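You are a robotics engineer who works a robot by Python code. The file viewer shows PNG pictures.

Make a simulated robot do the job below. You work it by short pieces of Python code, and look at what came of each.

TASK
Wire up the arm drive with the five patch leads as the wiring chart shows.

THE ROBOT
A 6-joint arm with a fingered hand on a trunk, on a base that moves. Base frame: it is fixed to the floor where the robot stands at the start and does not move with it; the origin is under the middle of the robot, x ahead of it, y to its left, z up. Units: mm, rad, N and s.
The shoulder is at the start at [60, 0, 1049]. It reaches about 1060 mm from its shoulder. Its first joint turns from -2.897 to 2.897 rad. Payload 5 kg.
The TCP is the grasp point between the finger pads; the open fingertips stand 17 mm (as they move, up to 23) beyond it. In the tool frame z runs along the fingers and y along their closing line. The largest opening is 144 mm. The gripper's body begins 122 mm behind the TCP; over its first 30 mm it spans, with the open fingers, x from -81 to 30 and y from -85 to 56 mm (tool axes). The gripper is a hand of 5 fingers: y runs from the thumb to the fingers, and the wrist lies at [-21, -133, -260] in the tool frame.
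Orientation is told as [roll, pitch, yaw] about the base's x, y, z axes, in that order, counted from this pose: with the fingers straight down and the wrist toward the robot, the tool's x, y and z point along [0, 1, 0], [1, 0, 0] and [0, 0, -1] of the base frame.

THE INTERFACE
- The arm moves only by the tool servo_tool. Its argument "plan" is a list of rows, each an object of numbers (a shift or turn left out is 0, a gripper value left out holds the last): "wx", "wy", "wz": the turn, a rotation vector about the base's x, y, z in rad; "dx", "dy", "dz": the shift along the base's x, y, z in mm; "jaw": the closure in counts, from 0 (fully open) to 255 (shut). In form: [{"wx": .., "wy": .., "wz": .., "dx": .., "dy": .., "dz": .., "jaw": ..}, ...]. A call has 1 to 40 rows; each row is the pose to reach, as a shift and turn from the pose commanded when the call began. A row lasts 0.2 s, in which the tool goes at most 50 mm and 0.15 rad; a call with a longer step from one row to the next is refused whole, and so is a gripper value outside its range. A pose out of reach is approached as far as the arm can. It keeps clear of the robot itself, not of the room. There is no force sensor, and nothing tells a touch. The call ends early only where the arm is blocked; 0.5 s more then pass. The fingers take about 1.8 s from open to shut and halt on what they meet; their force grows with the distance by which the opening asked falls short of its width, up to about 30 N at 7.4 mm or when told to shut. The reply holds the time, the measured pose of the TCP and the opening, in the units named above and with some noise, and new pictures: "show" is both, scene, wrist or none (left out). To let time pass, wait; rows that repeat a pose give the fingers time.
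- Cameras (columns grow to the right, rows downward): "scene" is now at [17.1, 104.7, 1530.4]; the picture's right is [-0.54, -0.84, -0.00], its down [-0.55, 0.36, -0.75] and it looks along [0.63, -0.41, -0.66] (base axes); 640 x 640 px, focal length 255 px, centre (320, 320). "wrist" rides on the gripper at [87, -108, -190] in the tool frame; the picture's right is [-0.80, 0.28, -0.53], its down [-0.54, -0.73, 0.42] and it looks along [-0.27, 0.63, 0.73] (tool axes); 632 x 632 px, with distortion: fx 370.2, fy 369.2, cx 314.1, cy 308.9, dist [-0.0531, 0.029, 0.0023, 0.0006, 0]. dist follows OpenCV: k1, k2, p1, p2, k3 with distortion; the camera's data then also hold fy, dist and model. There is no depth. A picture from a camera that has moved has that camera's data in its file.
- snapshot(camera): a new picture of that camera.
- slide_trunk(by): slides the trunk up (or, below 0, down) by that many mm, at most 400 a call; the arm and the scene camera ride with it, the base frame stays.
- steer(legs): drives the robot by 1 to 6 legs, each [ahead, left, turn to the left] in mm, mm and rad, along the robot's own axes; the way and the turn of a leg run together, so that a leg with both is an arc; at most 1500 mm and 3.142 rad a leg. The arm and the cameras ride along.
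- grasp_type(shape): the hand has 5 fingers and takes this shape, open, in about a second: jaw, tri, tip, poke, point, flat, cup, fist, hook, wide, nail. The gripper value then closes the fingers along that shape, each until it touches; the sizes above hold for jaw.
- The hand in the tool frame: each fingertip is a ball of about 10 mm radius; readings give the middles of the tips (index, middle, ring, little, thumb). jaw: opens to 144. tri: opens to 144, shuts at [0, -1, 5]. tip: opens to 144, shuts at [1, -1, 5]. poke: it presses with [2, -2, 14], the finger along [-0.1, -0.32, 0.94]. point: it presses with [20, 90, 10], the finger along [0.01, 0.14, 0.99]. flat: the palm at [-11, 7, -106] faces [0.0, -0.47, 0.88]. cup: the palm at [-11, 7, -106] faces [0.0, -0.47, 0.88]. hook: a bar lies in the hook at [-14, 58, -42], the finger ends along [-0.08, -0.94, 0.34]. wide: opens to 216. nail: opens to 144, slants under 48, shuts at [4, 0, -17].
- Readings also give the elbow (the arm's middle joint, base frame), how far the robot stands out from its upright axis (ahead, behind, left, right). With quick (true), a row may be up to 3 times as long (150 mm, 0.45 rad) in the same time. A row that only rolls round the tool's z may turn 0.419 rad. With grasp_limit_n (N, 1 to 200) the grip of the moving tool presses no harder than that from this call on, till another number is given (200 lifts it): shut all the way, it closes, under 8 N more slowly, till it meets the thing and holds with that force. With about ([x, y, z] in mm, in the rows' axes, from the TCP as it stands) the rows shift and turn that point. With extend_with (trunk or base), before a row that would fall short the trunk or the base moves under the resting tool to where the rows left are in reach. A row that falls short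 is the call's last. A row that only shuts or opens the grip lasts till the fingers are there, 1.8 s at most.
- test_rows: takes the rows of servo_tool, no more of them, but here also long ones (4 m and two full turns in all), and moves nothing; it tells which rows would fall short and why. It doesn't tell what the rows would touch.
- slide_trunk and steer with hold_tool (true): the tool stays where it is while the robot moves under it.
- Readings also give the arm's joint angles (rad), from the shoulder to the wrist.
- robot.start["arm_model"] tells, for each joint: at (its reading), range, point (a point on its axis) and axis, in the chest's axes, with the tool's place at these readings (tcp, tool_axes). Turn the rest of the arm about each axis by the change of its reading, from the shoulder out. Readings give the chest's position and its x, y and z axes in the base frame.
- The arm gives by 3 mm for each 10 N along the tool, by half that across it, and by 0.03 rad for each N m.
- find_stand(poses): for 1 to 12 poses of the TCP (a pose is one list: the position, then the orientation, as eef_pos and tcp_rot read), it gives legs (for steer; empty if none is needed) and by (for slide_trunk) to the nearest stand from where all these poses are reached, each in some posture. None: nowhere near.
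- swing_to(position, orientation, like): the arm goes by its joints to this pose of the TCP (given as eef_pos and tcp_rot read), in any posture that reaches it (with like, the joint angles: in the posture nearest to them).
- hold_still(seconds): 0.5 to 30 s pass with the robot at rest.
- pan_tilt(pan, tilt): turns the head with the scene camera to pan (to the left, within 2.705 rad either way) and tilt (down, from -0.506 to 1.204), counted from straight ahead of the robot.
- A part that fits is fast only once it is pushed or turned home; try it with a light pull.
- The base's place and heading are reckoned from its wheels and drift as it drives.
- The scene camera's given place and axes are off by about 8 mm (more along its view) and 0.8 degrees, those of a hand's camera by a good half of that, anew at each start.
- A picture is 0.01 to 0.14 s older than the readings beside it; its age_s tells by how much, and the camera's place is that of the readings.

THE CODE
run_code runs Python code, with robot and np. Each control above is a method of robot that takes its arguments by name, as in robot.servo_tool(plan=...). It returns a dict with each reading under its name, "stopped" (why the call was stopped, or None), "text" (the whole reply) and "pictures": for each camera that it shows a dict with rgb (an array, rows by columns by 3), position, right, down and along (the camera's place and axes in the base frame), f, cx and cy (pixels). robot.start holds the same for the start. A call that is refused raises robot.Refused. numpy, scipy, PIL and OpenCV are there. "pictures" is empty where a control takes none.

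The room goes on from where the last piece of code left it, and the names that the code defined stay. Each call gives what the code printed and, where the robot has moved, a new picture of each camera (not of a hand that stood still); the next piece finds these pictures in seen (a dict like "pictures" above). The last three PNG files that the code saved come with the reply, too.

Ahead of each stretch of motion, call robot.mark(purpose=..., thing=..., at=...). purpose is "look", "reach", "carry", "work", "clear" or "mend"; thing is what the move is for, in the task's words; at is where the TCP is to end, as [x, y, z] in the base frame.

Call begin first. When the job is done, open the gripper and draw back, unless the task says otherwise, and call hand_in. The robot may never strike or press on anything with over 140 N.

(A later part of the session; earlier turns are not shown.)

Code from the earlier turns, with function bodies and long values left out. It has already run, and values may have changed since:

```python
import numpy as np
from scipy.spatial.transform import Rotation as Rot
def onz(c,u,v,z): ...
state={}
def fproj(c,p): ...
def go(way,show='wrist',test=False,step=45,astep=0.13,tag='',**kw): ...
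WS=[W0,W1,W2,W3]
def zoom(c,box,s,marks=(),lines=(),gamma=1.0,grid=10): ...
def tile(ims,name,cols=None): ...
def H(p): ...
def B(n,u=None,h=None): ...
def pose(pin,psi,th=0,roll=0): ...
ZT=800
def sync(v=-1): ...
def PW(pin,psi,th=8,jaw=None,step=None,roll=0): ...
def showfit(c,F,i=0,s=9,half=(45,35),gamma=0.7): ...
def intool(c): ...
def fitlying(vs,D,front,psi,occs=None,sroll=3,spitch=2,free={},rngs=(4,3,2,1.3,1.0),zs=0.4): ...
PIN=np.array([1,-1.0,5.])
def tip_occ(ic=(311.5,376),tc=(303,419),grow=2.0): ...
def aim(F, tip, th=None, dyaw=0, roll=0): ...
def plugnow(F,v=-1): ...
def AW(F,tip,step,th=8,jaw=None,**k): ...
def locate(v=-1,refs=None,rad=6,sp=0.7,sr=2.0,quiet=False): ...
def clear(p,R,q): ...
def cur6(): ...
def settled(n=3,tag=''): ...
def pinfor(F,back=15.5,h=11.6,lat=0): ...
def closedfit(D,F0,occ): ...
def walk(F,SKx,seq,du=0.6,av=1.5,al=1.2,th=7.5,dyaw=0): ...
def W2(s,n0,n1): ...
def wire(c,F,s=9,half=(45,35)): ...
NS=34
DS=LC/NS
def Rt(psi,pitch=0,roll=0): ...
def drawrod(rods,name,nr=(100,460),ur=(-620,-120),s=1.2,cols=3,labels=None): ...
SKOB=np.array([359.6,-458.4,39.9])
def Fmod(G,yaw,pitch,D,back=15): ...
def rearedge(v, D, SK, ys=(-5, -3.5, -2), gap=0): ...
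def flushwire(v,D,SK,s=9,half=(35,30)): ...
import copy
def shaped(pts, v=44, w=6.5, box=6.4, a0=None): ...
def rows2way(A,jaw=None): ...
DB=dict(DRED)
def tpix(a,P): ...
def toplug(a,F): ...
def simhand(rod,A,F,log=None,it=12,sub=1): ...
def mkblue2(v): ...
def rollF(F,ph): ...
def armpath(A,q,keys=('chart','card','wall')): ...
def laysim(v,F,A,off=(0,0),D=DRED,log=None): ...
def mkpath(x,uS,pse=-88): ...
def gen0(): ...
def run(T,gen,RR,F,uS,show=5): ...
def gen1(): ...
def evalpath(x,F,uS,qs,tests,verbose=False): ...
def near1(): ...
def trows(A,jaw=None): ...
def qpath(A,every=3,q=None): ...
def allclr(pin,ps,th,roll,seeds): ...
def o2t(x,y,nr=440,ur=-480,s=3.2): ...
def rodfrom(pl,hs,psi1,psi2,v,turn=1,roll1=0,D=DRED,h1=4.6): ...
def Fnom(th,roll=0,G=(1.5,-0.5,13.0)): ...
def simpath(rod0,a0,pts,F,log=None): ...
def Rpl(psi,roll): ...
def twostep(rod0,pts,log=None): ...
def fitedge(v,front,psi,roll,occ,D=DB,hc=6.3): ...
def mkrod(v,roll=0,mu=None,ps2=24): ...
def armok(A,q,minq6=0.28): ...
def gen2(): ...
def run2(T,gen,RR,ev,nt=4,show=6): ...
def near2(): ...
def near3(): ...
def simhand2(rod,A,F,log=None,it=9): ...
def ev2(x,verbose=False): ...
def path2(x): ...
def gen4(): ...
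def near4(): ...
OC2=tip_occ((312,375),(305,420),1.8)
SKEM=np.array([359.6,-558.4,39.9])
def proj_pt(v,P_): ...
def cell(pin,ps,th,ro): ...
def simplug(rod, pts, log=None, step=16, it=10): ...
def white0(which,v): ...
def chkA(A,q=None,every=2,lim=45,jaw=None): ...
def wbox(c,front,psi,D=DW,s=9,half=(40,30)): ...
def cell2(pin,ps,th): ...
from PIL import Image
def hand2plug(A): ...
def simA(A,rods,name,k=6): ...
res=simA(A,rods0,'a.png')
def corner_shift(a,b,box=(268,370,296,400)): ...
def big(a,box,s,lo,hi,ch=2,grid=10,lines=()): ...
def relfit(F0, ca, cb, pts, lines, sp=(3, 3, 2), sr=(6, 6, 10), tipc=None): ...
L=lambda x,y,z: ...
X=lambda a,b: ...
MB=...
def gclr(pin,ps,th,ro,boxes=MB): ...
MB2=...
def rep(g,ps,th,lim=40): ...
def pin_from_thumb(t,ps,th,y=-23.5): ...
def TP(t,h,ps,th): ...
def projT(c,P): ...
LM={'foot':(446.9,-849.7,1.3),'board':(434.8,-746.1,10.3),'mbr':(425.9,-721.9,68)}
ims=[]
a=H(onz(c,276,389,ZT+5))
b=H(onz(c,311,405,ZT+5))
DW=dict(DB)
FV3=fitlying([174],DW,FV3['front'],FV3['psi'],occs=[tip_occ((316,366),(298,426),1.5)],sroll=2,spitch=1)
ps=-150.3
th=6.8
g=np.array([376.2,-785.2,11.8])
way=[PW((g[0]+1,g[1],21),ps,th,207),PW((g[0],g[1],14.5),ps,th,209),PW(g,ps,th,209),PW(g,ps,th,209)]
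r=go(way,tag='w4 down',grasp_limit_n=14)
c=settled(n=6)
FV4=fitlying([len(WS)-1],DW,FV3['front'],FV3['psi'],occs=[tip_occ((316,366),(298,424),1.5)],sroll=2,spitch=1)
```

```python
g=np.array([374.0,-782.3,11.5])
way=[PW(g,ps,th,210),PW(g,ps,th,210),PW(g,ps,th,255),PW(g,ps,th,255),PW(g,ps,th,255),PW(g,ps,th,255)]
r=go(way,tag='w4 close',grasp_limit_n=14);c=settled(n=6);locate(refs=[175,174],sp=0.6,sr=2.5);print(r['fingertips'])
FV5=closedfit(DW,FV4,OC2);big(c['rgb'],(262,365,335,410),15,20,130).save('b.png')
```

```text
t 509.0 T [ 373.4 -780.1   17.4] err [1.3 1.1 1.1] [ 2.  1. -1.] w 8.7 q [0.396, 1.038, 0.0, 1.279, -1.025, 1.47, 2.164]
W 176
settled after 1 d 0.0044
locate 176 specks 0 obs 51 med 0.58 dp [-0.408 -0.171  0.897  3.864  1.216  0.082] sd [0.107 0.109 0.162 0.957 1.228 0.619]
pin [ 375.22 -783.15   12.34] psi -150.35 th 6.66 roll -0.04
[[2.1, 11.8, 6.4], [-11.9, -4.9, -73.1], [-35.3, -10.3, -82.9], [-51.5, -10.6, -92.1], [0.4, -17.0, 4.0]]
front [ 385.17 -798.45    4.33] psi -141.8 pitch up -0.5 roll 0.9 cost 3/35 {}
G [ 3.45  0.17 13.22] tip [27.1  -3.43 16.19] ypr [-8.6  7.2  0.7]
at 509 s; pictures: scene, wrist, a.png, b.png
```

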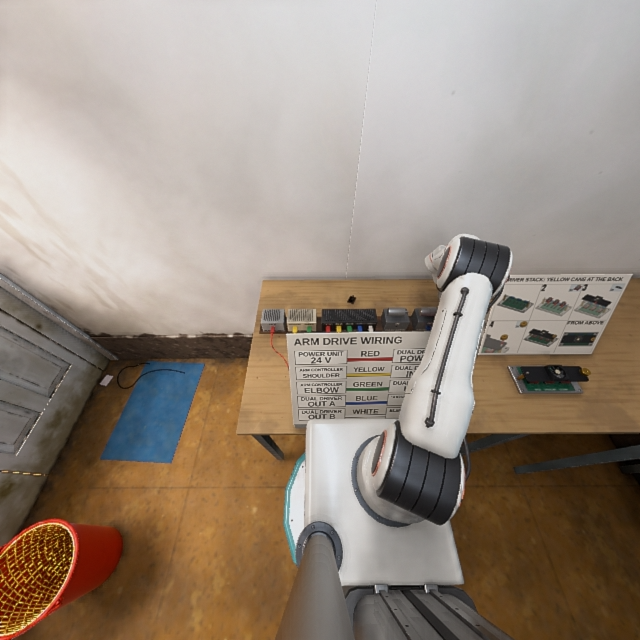

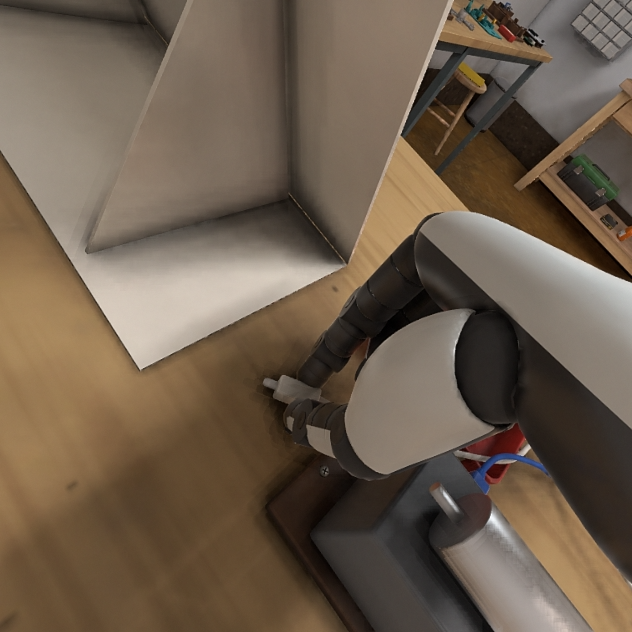

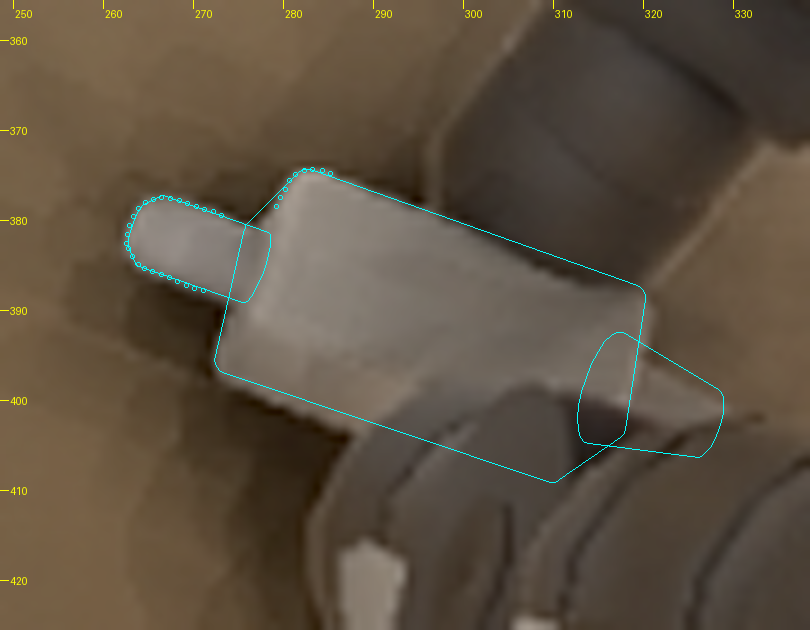

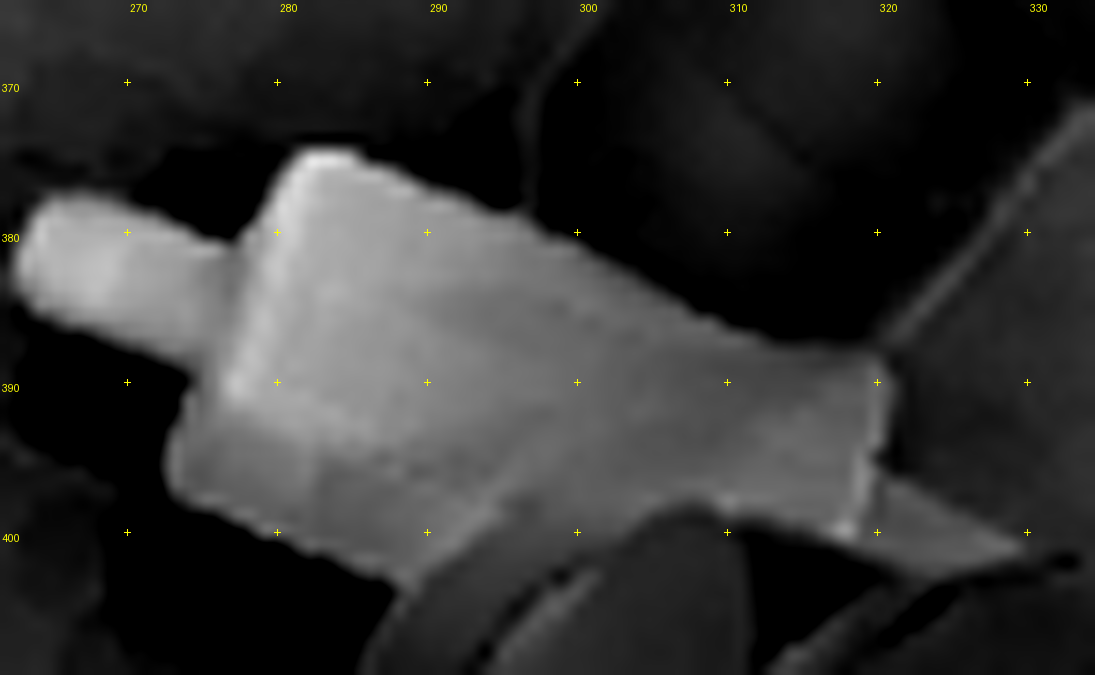

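```python
w_=PW(g+[0,0,-0.2],ps,th,255)
r=go([w_,w_],tag='w4 close2',grasp_limit_n=14);c=settled(n=8);locate(refs=[176,175],sp=0.6,sr=2.5);print(r['fingertips'])
FV5=closedfit(DW,FV4,OC2);big(c['rgb'],(262,365,335,410),15,20,130).save('b.png')
```

```text
t 509.8 T [ 373.3 -780.2   17.5] err [1.2 1.  1.4] [ 2.  1. -1.] w 7.3 q [0.398, 1.038, 0.0, 1.279, -1.025, 1.468, 2.164]
W 177
settled after 1 d 0.0048
locate 177 specks 0 obs 87 med 0.28 dp [-0.45  -0.244  0.812  4.118  1.387  0.077] sd [0.068 0.069 0.094 0.557 0.741 0.393]
pin [ 375.14 -783.25   12.42] psi -150.35 th 6.66 roll -0.05
[[2.1, 11.8, 6.4], [-12.1, -3.1, -81.8], [-36.4, -8.2, -92.1], [-51.2, -7.8, -99.6], [0.4, -17.0, 4.0]]
front [ 385.21 -798.24    4.31] psi -145.8 pitch up -0.2 roll 0.2 cost 2/31 {}
G [ 3.1  -1.15 13.37] tip [26.95 -3.04 16.23] ypr [-4.5  6.8  0.2]
at 510 s; pictures: scene, wrist, a.png, b.png
```

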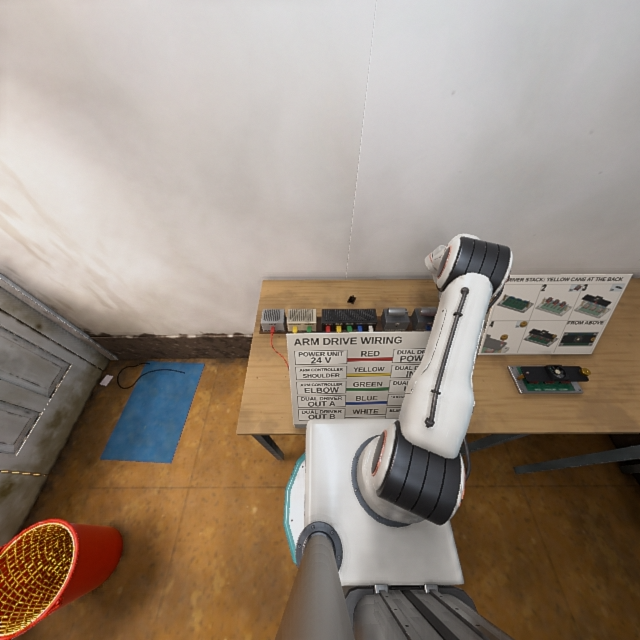

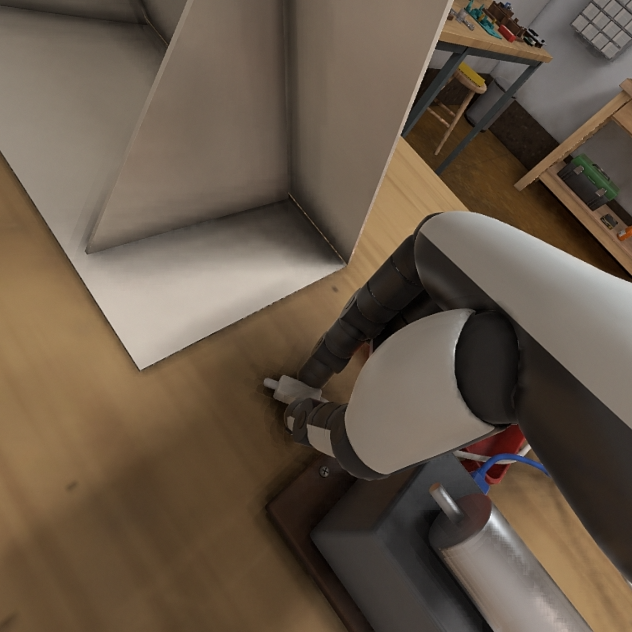

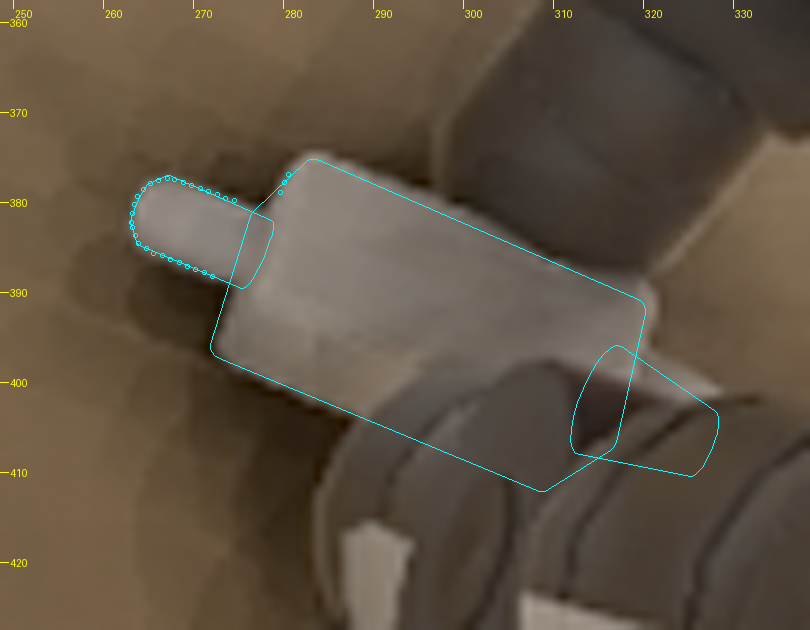

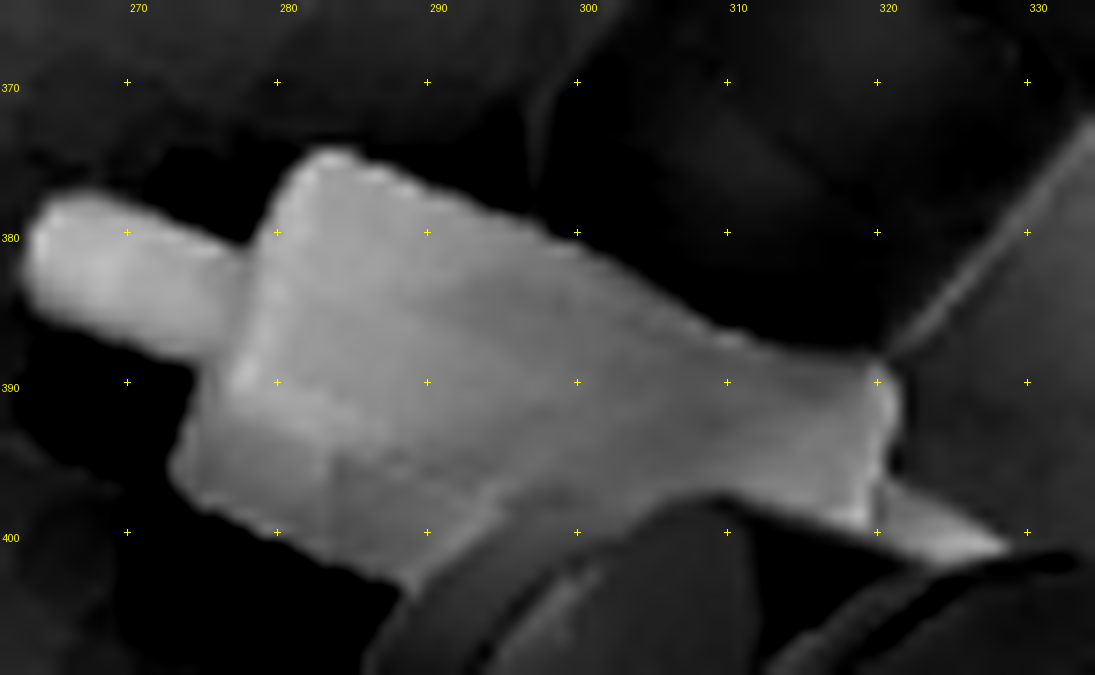

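```python
sync();print(np.round(cur6(),1))
FVb=Fmod((3.1,-0.45,13.15),-6.5,7.4,DW);FVb['tip']=np.array([26.95,-3.1,16.2]);plugnow(FVb)
p_,R_,ps_,th_=aim(FVb,(352,SKEM[1],SKEM[2]),th=7.2);pe=H(p_+R_@PIN);print(pe,ps_)
pE=[(372,-782,45,-149,7,0),(357,-766,95,-140,7,0),(332,-730,122,-125,7,0),(313,-660,114,-108,7,0),(310,-592,82,-99,7,0),(317,-562,56,ps_,7.2,0),(*pe,ps_,7.2,0)]
A=shaped(pE,v=30,w=6,box=1.5);q=np.array(state['r']['joint angles'])
for a_ in A:
    q,e,o=clear(*pose(a_[:3],*a_[3:6]),q);gc=gclr(a_[:3],*a_[3:6],boxes=MB+MB2);print(a_.round(),gc.min(),gc.argmin(),q.round(2)[[0,1,3,4,5,6]],{k:'%.0f(%d)'%v for k,v in o.items() if v[0]<35 and k!='units'})
print(trows(A))
```

```text
[ 375.1 -783.3   12.4 -150.4    6.7    0. ]
tip [ 390.36 -805.74    4.31] heading left -53.9 pitch up -0.8 roll -0.7
[ 324.787 -557.439   47.759] -96.44569158747176
[ 374. -783.   22. -150.    7.    0.] 14 2 [ 0.4   1.02  1.29 -1.03  1.47  2.15] {'tray': '29(3)', 'card': '25(5)'}
[ 371. -781.   47. -149.    7.    0.] 17 1 [ 0.4   0.96  1.34 -1.04  1.47  2.13] {'card': '24(5)'}
[ 365. -775.   75. -145.    7.    0.] 18 0 [ 0.39  0.86  1.44 -1.05  1.44  2.11] {'card': '32(5)'}
[ 356. -765.   96. -139.    7.    0.] 21 0 [ 0.38  0.77  1.55 -1.07  1.37  2.09] {}
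[ 347. -753.  110. -134.    7.    0.] 23 0 [ 0.37  0.68  1.66 -1.09  1.3   2.09] {}
[ 337. -739.  119. -128.    7.    0.] 27 0 [ 0.35  0.61  1.77 -1.11  1.23  2.09] {}
[ 329. -722.  122. -123.    7.    0.] 33 0 [ 0.33  0.54  1.87 -1.13  1.15  2.1 ] {}
[ 321. -700.  120. -117.    7.    0.] 41 0 [ 0.3   0.49  1.97 -1.16  1.07  2.13] {}
[ 316. -676.  117. -111.    7.    0.] 47 0 [ 0.26  0.44  2.05 -1.2   1.01  2.16] {}
[ 312. -651.  111. -107.    7.    0.] 50 0 [ 0.21  0.42  2.12 -1.23  0.96  2.2 ] {}
[ 311. -626.  101. -103.    7.    0.] 45 0 [ 0.16  0.41  2.16 -1.26  0.92  2.26] {}
[ 310. -601.   87. -100.    7.    0.] 40 0 [ 0.11  0.43  2.2  -1.29  0.9   2.32] {}
[ 312. -578.   71.  -98.    7.    0.] 35 0 [ 0.06  0.46  2.21 -1.32  0.88  2.39] {}
[ 320. -562.   54.  -97.    7.    0.] 26 0 [ 0.02  0.51  2.19 -1.34  0.87  2.44] {}
[ 325. -557.   48.  -96.    7.    0.] 20 0 [ 0.01  0.53  2.17 -1.34  0.87  2.45] {}
(15, 'every row is in reach\nfingertips at the last pose, as now bent (base frame): [[843.0, -319.0, 847.0], [823.0, -297.0, 932.0], [800.0, -285.0, 939.0], [784.0, -280.0, 945.0], [849.0, -290.0, 849.0]]')
at 510 s; pictures: scene, wrist
```

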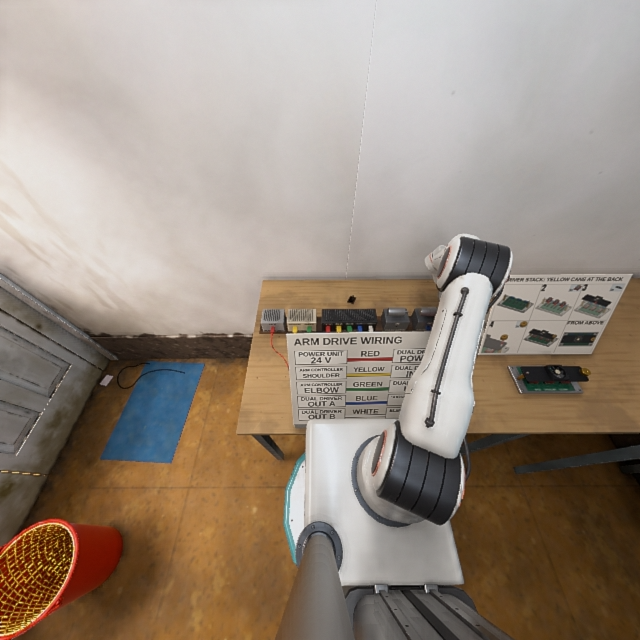

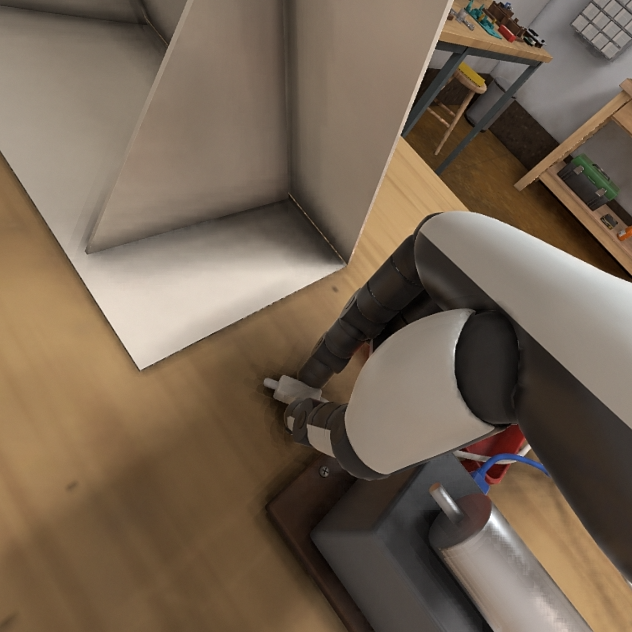

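```python
out=[];lab=[]
for r0 in res[:3]:
    rod=copy.deepcopy(r0);simplug(rod,[(326,-459,41,-90,0,0),(343,-458.4,39.9,-90,0,0)])
    pl=rod.plug();ro0=round(pl[5]/90)*90
    x0=rod.P[NS-1].copy();R0e=rod.R[NS].copy()
    def endpose(a):
        R=Rt(a[3]+6.5,a[4]-7.2,ro0);return np.array([a[0],a[1],a[2]-8.3])-19.5*R[:,0],R
    x1,R1=endpose(cur6());rv=Rot.from_matrix(R1@R0e.T).as_rotvec()
    for s_ in np.linspace(0,1,6)[1:]:
        rod.end=(x0+(x1-x0)*s_,Rot.from_rotvec(rv*s_).as_matrix()@R0e,3000);rod.solve(12)
    out.append(rod.P.copy());lab.append('start');Ms=[]
    AA=np.r_[[cur6()],A]
    for k in range(1,len(AA)):
        for s_ in(0.5,1):
            x,R=endpose(AA[k-1]*(1-s_)+AA[k]*s_);rod.end=(x,R,3000);rod.solve(10)
        e=Rot.from_matrix(rod.R[NS-1].T@rod.R[NS]).as_rotvec();M=rod.R[NS]@(rod.EI/DS*2*e*[rod.gam,1,1]);Ms.append(M@Rt(AA[k][3]))
        if k in(8,len(AA)-1): out.append(rod.P.copy());lab.append(str(AA[k][:3].round())+str(Ms[-1].round()))
    print(np.abs(Ms).max(0).round(),Ms[-1].round(),rod.fe.round(1),'hmax',rod.P[:NS,2].max().round())
drawrod(out,'a.png',nr=(120,460),ur=(-860,-400),s=0.8,cols=3,labels=lab)
```

```text
[10. 31. 52.] [  2. -31.  52.] [-1.5 -0.5  0. ] hmax 48.0
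[19. 46. 31.] [ 19. -22.  16.] [-0.8 -0.4  0.8] hmax 58.0
[22. 48. 32.] [ 22. -15.  32.] [-0.9 -0.5  0.9] hmax 45.0
at 510 s; pictures: a.png
```

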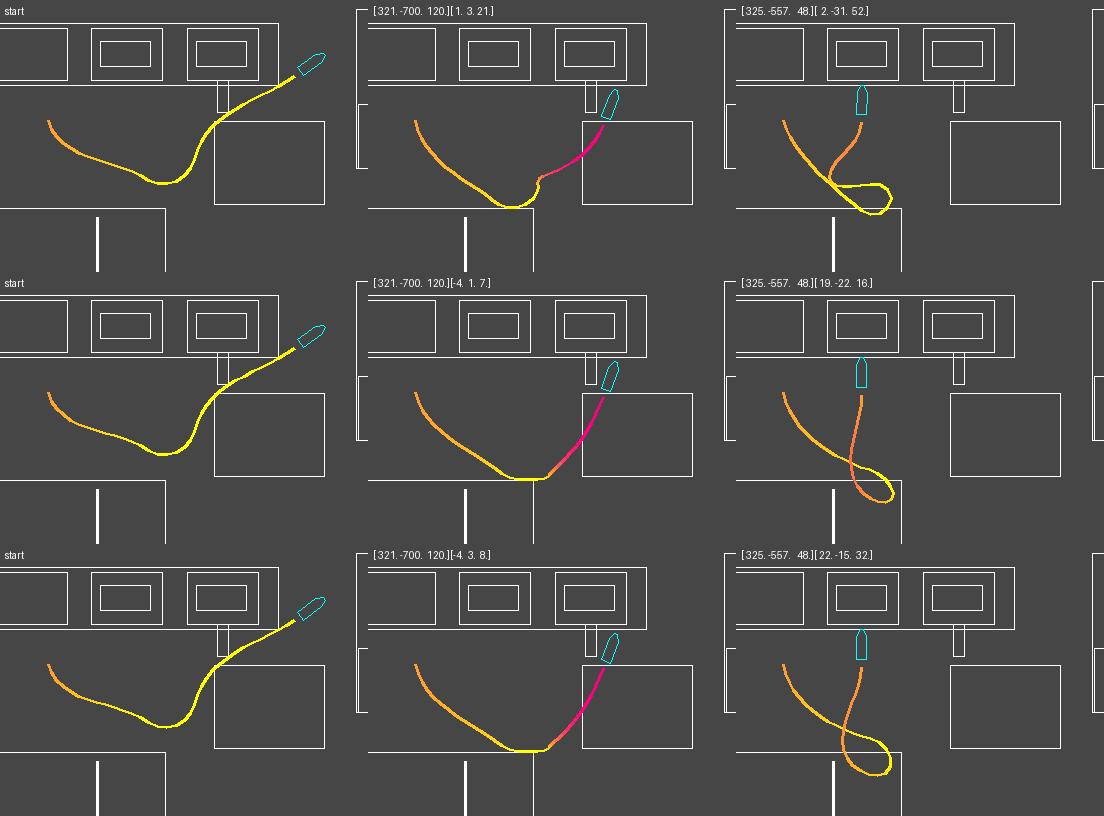

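```python
pE[-1]=(323.0,pe[1]-0.5,pe[2]+0.3,ps_,7.2,0)
A=shaped(pE,v=30,w=6,box=1.5);way=rows2way(A)
robot.mark(purpose='carry',thing='second white plug to ELBOW MOTOR IN',at=[float(x) for x in way[-1][0]])
r=go(way,astep=0.15,tag='w4 front',show='both');c=settled(n=8);locate(refs=[166,145,135,136,147,172],sp=1.0,sr=3);print(r['fingertips'])
plugnow(FVb);showfit(intool(c),FVb,None).save('a.png');big(c['rgb'],(258,365,331,410),15,20,150).save('b.png');print(corner_shift(WS[177],c),corner_shift(WS[177],c,(305,384,324,400)))
```

```text
t 513.6 T [ 321.1 -557.7   52.8] err [-0.   1.  -0.1] [ 0. -6.  0.] w 5.5 q [0.005, 0.525, 0.0, 2.18, -1.342, 0.867, 2.461]
W 178
settled after 1 d 0.0053
locate 178 specks 5 obs 39 med 0.35 dp [ 0.457 -0.544 -1.108 -1.399  0.294  0.289] sd [0.231 0.143 0.291 0.886 1.655 0.549]
pin [ 323.02 -556.81   48.05] psi -96.49 th 7.55 roll -0.01
[[2.1, 11.8, 6.4], [-12.3, -2.7, -82.8], [-36.3, -5.8, -92.7], [-51.2, -7.8, -99.6], [1.1, -15.8, 4.0]]
tip [ 350.28 -557.8    40.36] heading left -0.0 pitch up 0.1 roll -0.8
(array([ 0.  , -1.25]), 0.89) (array([-0.75, -1.5 ]), 0.84)
at 514 s; pictures: scene, wrist, a.png, b.png
```

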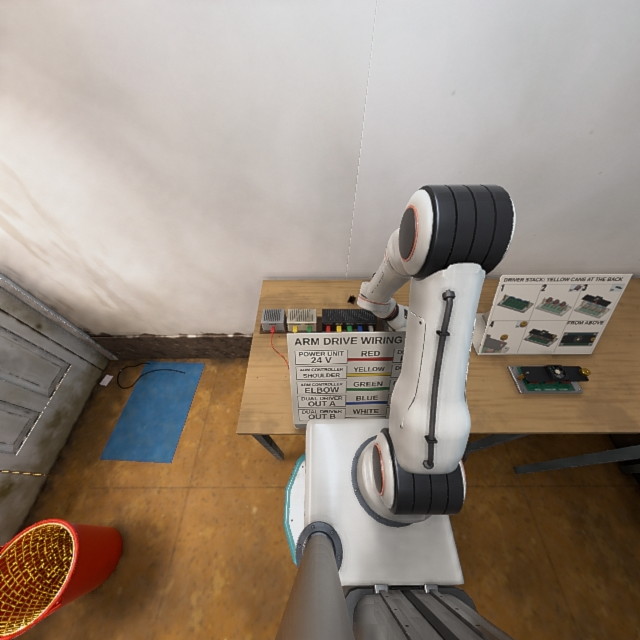

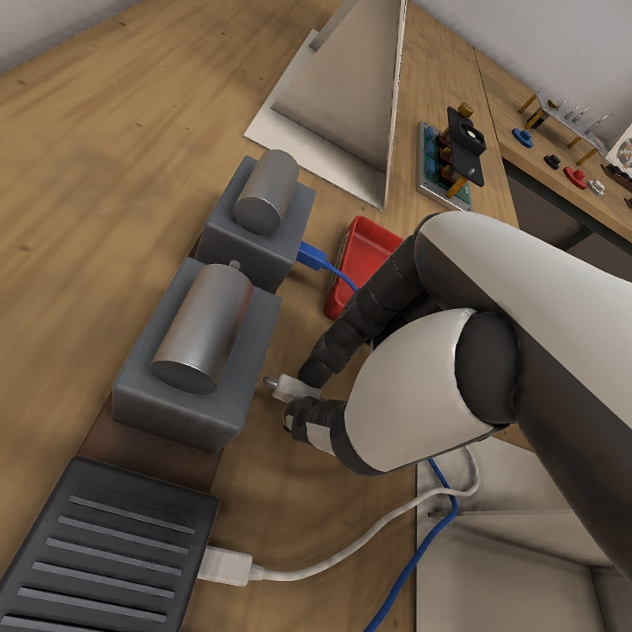

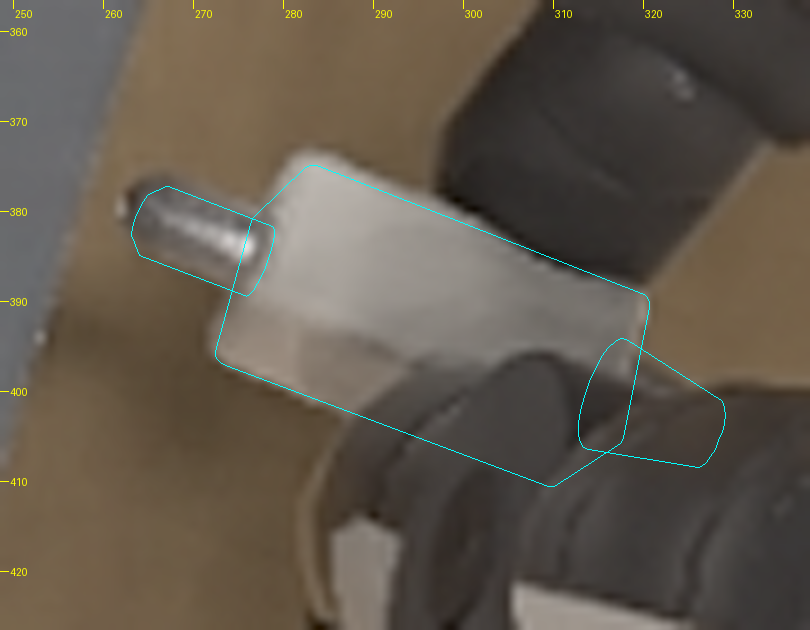

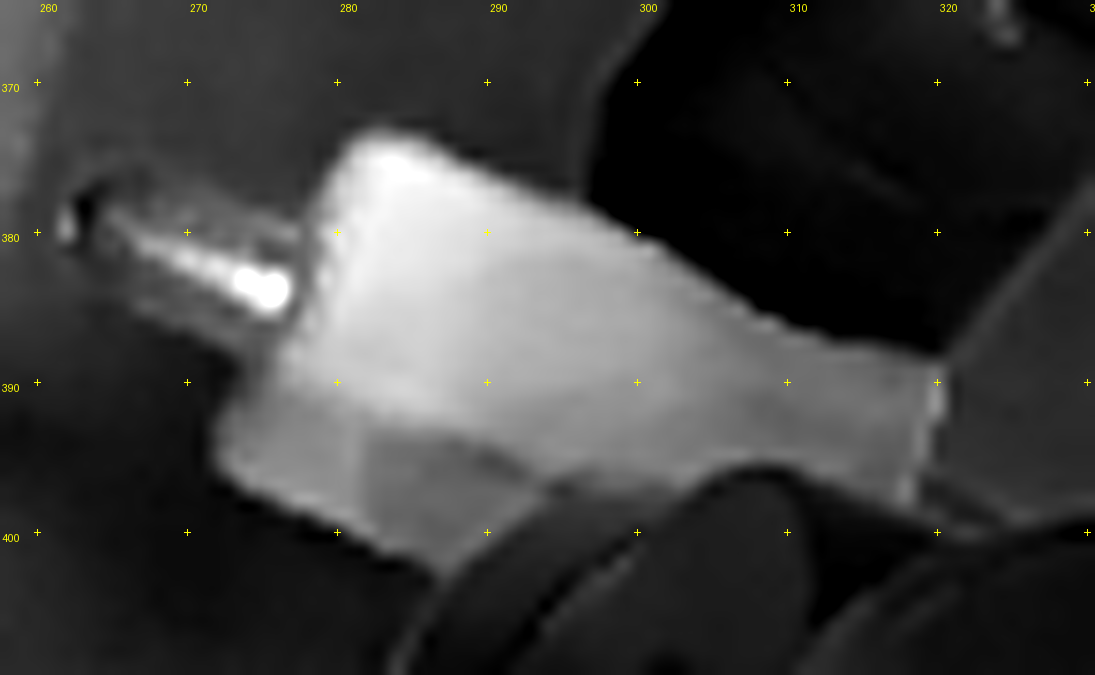

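```python
print('Wa',rearedge(-1,DW,SKOB,ys=(-5,-3,0,3)));flushwire(-1,DW,SKOB).save('c.png')
sync()
FVc=Fmod((3.75,0.0,13.15),-5.9,7.2,DW);FVc['tip']=np.array([27.7,-2.45,16.2]);plugnow(FVc);showfit(intool(c),FVc,None).save('b.png')
u0=SKEM[1]
way=[AW(FVc,(355.5,u0+0.4,40.1),50,th=7.2),AW(FVc,(357.5,u0+0.4,40.0),50,th=7.2),AW(FVc,(359.5,u0+0.5,39.9),50,th=7.2),AW(FVc,(361.5,u0+0.6,39.9),50,th=7.2),AW(FVc,(364,u0+0.7,39.9),50,th=7.2)]
robot.mark(purpose='work',thing='second white plug into ELBOW MOTOR IN',at=[float(x) for x in AW(FVc,(368.7,u0,39.9),50,th=7.2)[0]])
r=go(way,tag='w4 in1');c=settled(n=8);locate(refs=[178,166,136],sp=1.0,sr=2.5);print(r['fingertips'])
plugnow(FVc);big(c['rgb'],(258,365,331,410),15,20,150).save('a.png');print(corner_shift(WS[178],c,(278,368,298,400)),corner_shift(WS[178],c,(312,385,324,398)))
```

```text
Wa [-0.2  -0.25 -0.3   0.1 ]
tip [ 350.94 -558.53   40.45] heading left -0.6 pitch up 0.3 roll -0.8
t 514.9 T [ 330.8 -557.4   53.8] err [-3.6  0.4  1.3] [-0.  7.  4.] w 5.5 q [0.005, 0.546, 0.0, 2.142, -1.326, 0.878, 2.414]
W 179
settled after 1 d 0.0027
locate 179 specks 5 obs 60 med 0.78 dp [ 1.157 -0.487 -1.006 -0.292  0.704  0.458] sd [0.094 0.104 0.22  0.749 0.954 0.414]
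pin [ 333.74 -557.03   47.81] psi -95.63 th 6.90 roll 0.11
[[2.1, 11.8, 6.4], [-12.3, -2.7, -82.8], [-36.3, -5.8, -92.7], [-51.2, -7.8, -99.6], [-0.2, -15.8, 4.6]]
tip [ 361.6  -558.33   39.89] heading left 0.2 pitch up -0.3 roll -0.8
(array([2.25, 0.5 ]), 0.96) (array([0.5, 0. ]), 0.98)
at 515 s; pictures: scene, wrist, c.png, b.png, a.png
```

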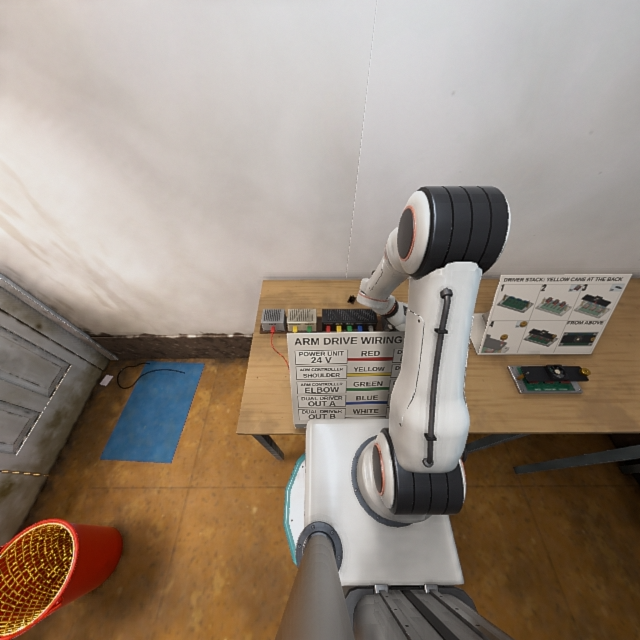

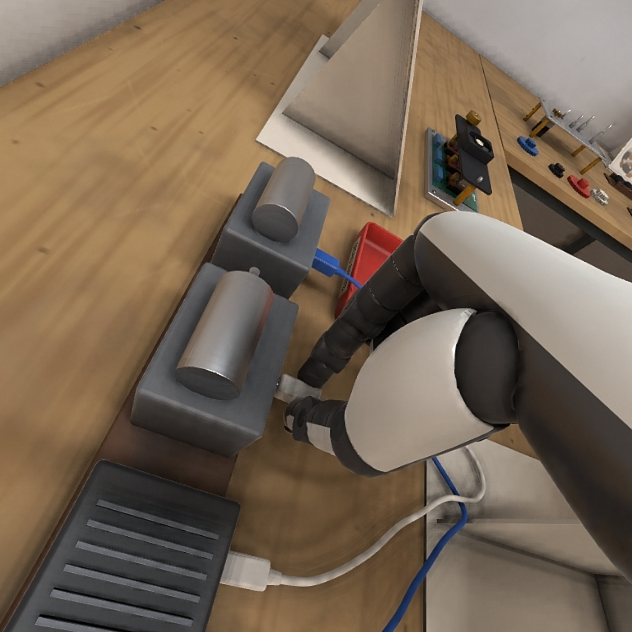

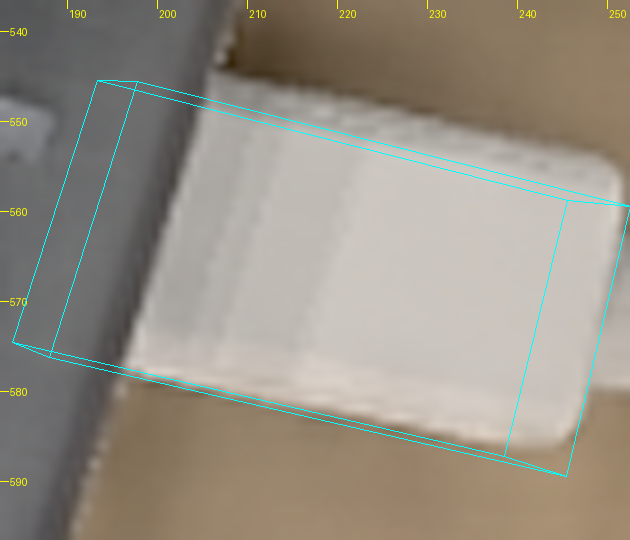

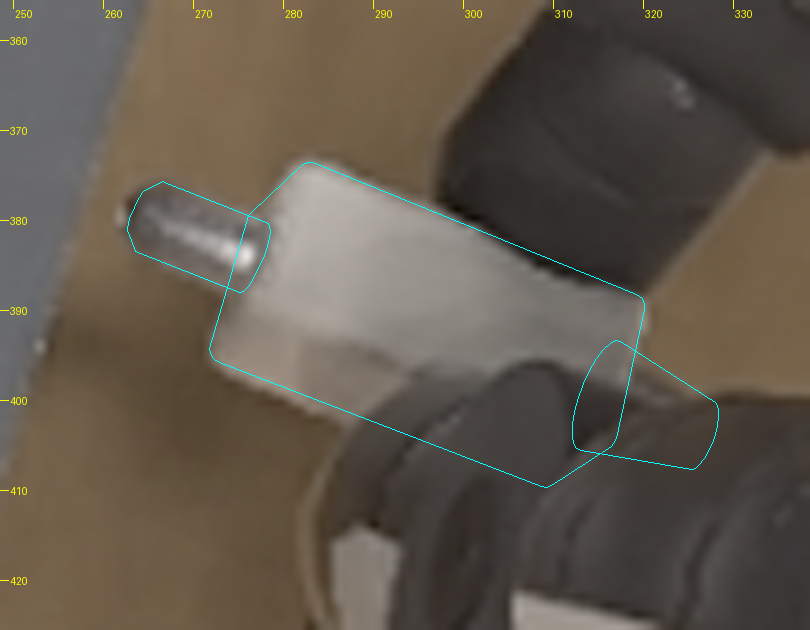

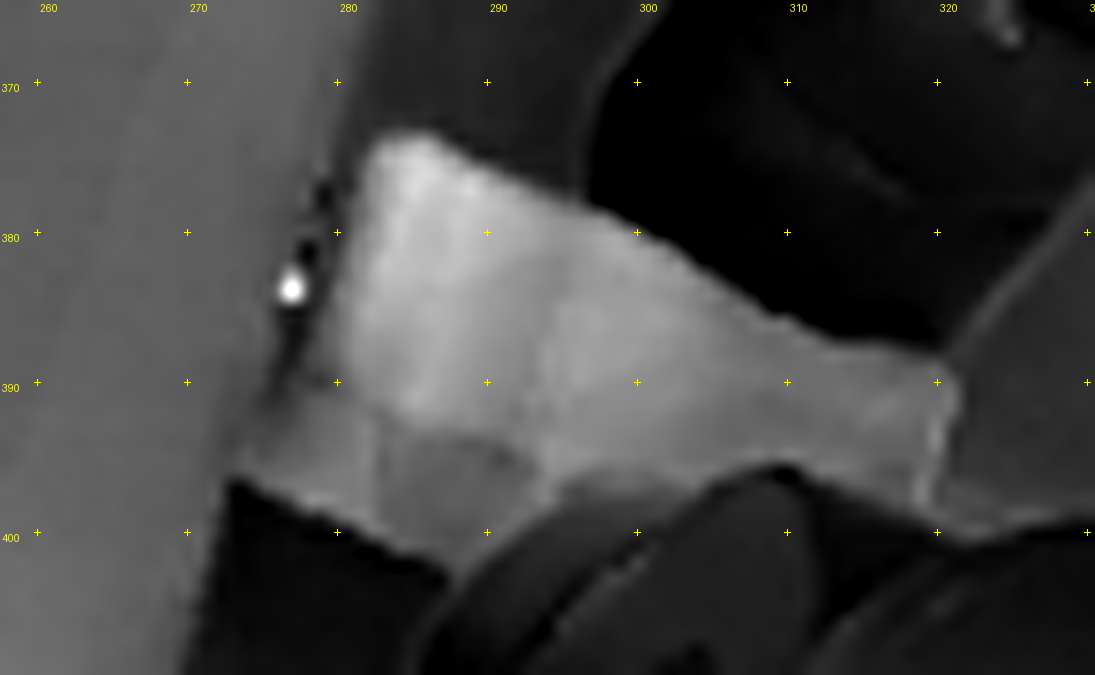

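```python
way=walk(FVc,SKEM+[0,0,-0.3],W2('LURDLUD',366,375),du=1.1,av=1.8,al=1.4,th=7.2)
r=go(way,tag='w4 in2',grasp_limit_n=18);c=settled(n=8);locate(refs=[179,178,166],sp=1.0,sr=2.5);print(r['fingertips'])
plugnow(FVc);big(c['rgb'],(272,365,345,410),15,20,130).save('a.png');print(rearedge(-1,DW,SKEM,ys=(-5,-4,-3,-2)),'Wa',rearedge(-1,DW,SKOB,ys=(-5,-3,0,3)));flushwire(-1,DW,SKEM).save('b.png')
```

```text
t 518.3 T [ 340.  -556.9   51.2] err [-5.4  0.8 -1. ] [-1. 10. -0.] w 7.6 q [0.005, 0.567, 0.0, 2.108, -1.312, 0.89, 2.391]
W 180
settled after 1 d 0.0042
locate 180 specks 6 obs 85 med 0.79 dp [-0.644  0.26   0.946 -1.642  0.106  1.166] sd [0.079 0.083 0.196 0.679 0.826 0.394]
pin [ 341.76 -557.48   45.57] psi -95.85 th 6.66 roll 0.16
[[0.4, 12.6, 6.5], [-11.7, -3.1, -84.0], [-36.3, -5.8, -92.7], [-51.2, -7.8, -99.6], [-1.3, -15.3, 4.6]]
tip [ 369.58 -558.9    37.54] heading left 0.0 pitch up -0.6 roll -0.8
[0.85 0.95 1.05 1.15] Wa [0.15 0.1  0.2  0.6 ]
at 518 s; pictures: scene, wrist, a.png, b.png
```

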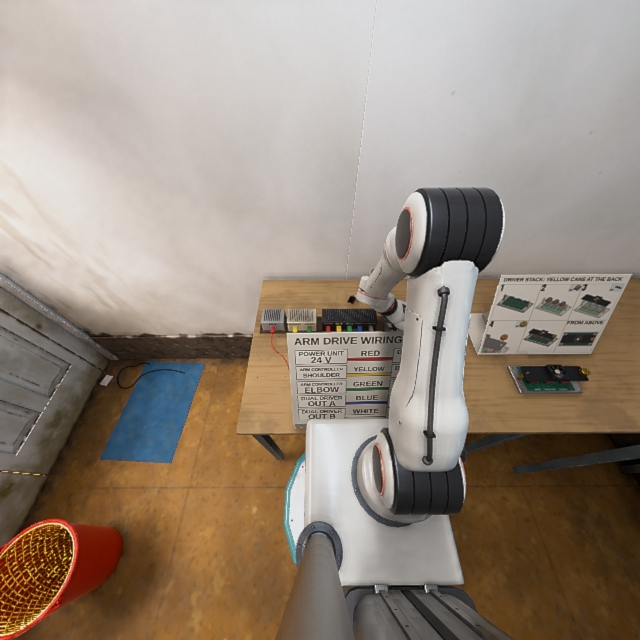

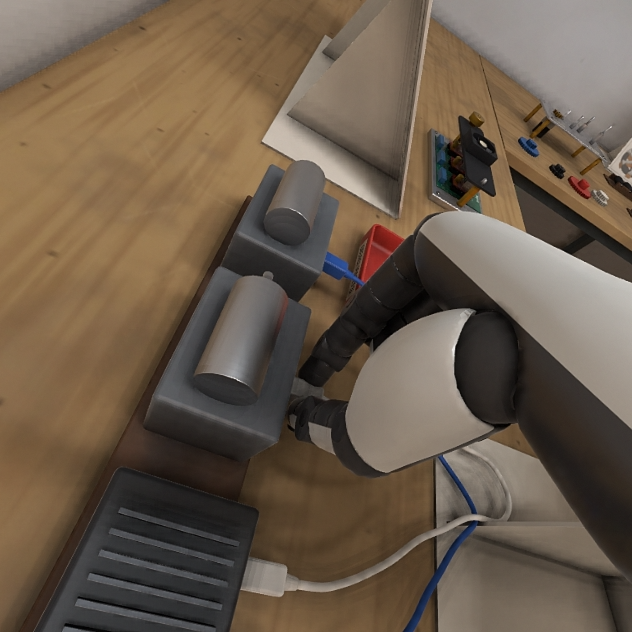

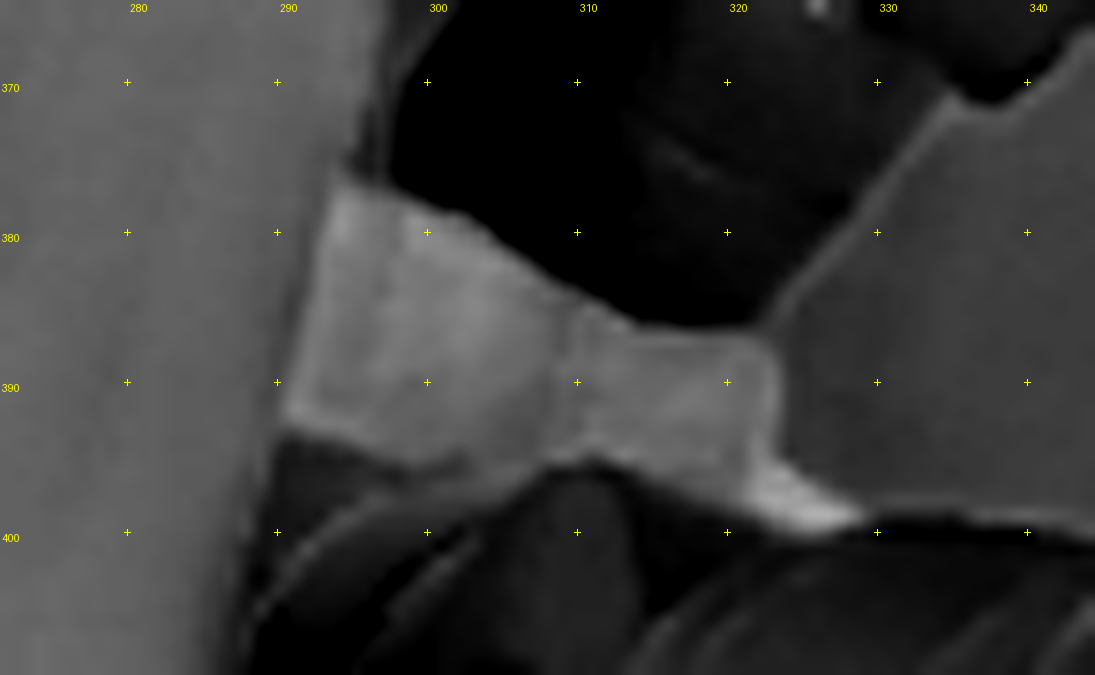

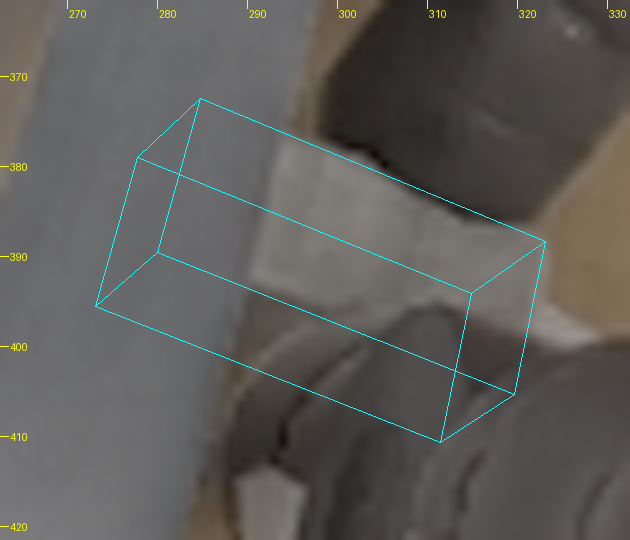

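```python
way=walk(FVc,SKEM+[0,0,0.4],W2('ULDL',375.5,377.3),du=2.0,av=1.6,al=1.3,th=7.2)
r=go(way,tag='w4 in3',grasp_limit_n=18);c=settled(n=8);locate(refs=[180,179,178],sp=1.0,sr=2.5);print(r['fingertips'])
plugnow(FVc);big(c['rgb'],(272,365,345,410),15,20,130).save('a.png');print(rearedge(-1,DW,SKEM,ys=(-5,-4,-3,-2)),'Wa',rearedge(-1,DW,SKOB,ys=(-5,-3,0,3)));flushwire(-1,DW,SKEM).save('b.png')
```

```text
t 520.6 T [ 339.9 -556.6   51.6] err [-7.8  0.6 -1.3] [-1. 12. -2.] w 6.8 q [0.003, 0.571, 0.0, 2.103, -1.309, 0.895, 2.384]
W 181
settled after 1 d 0.0029
locate 181 specks 6 obs 160 med 0.47 dp [ 0.165 -0.297 -0.481  1.8   -0.397  1.575] sd [0.049 0.046 0.106 0.468 0.538 0.272]
pin [ 342.51 -556.58   46.  ] psi -95.89 th 6.58 roll 0.13
[[0.3, 14.6, 6.0], [-11.7, -3.1, -84.0], [-36.3, -5.8, -92.7], [-51.2, -7.8, -99.6], [-0.5, -13.4, 2.7]]
tip [ 370.32 -558.01   37.94] heading left -0.0 pitch up -0.7 roll -0.8
[0.8  0.9  0.6  0.75] Wa [0.3  0.15 2.1  0.55]
at 521 s; pictures: scene, wrist, a.png, b.png
```

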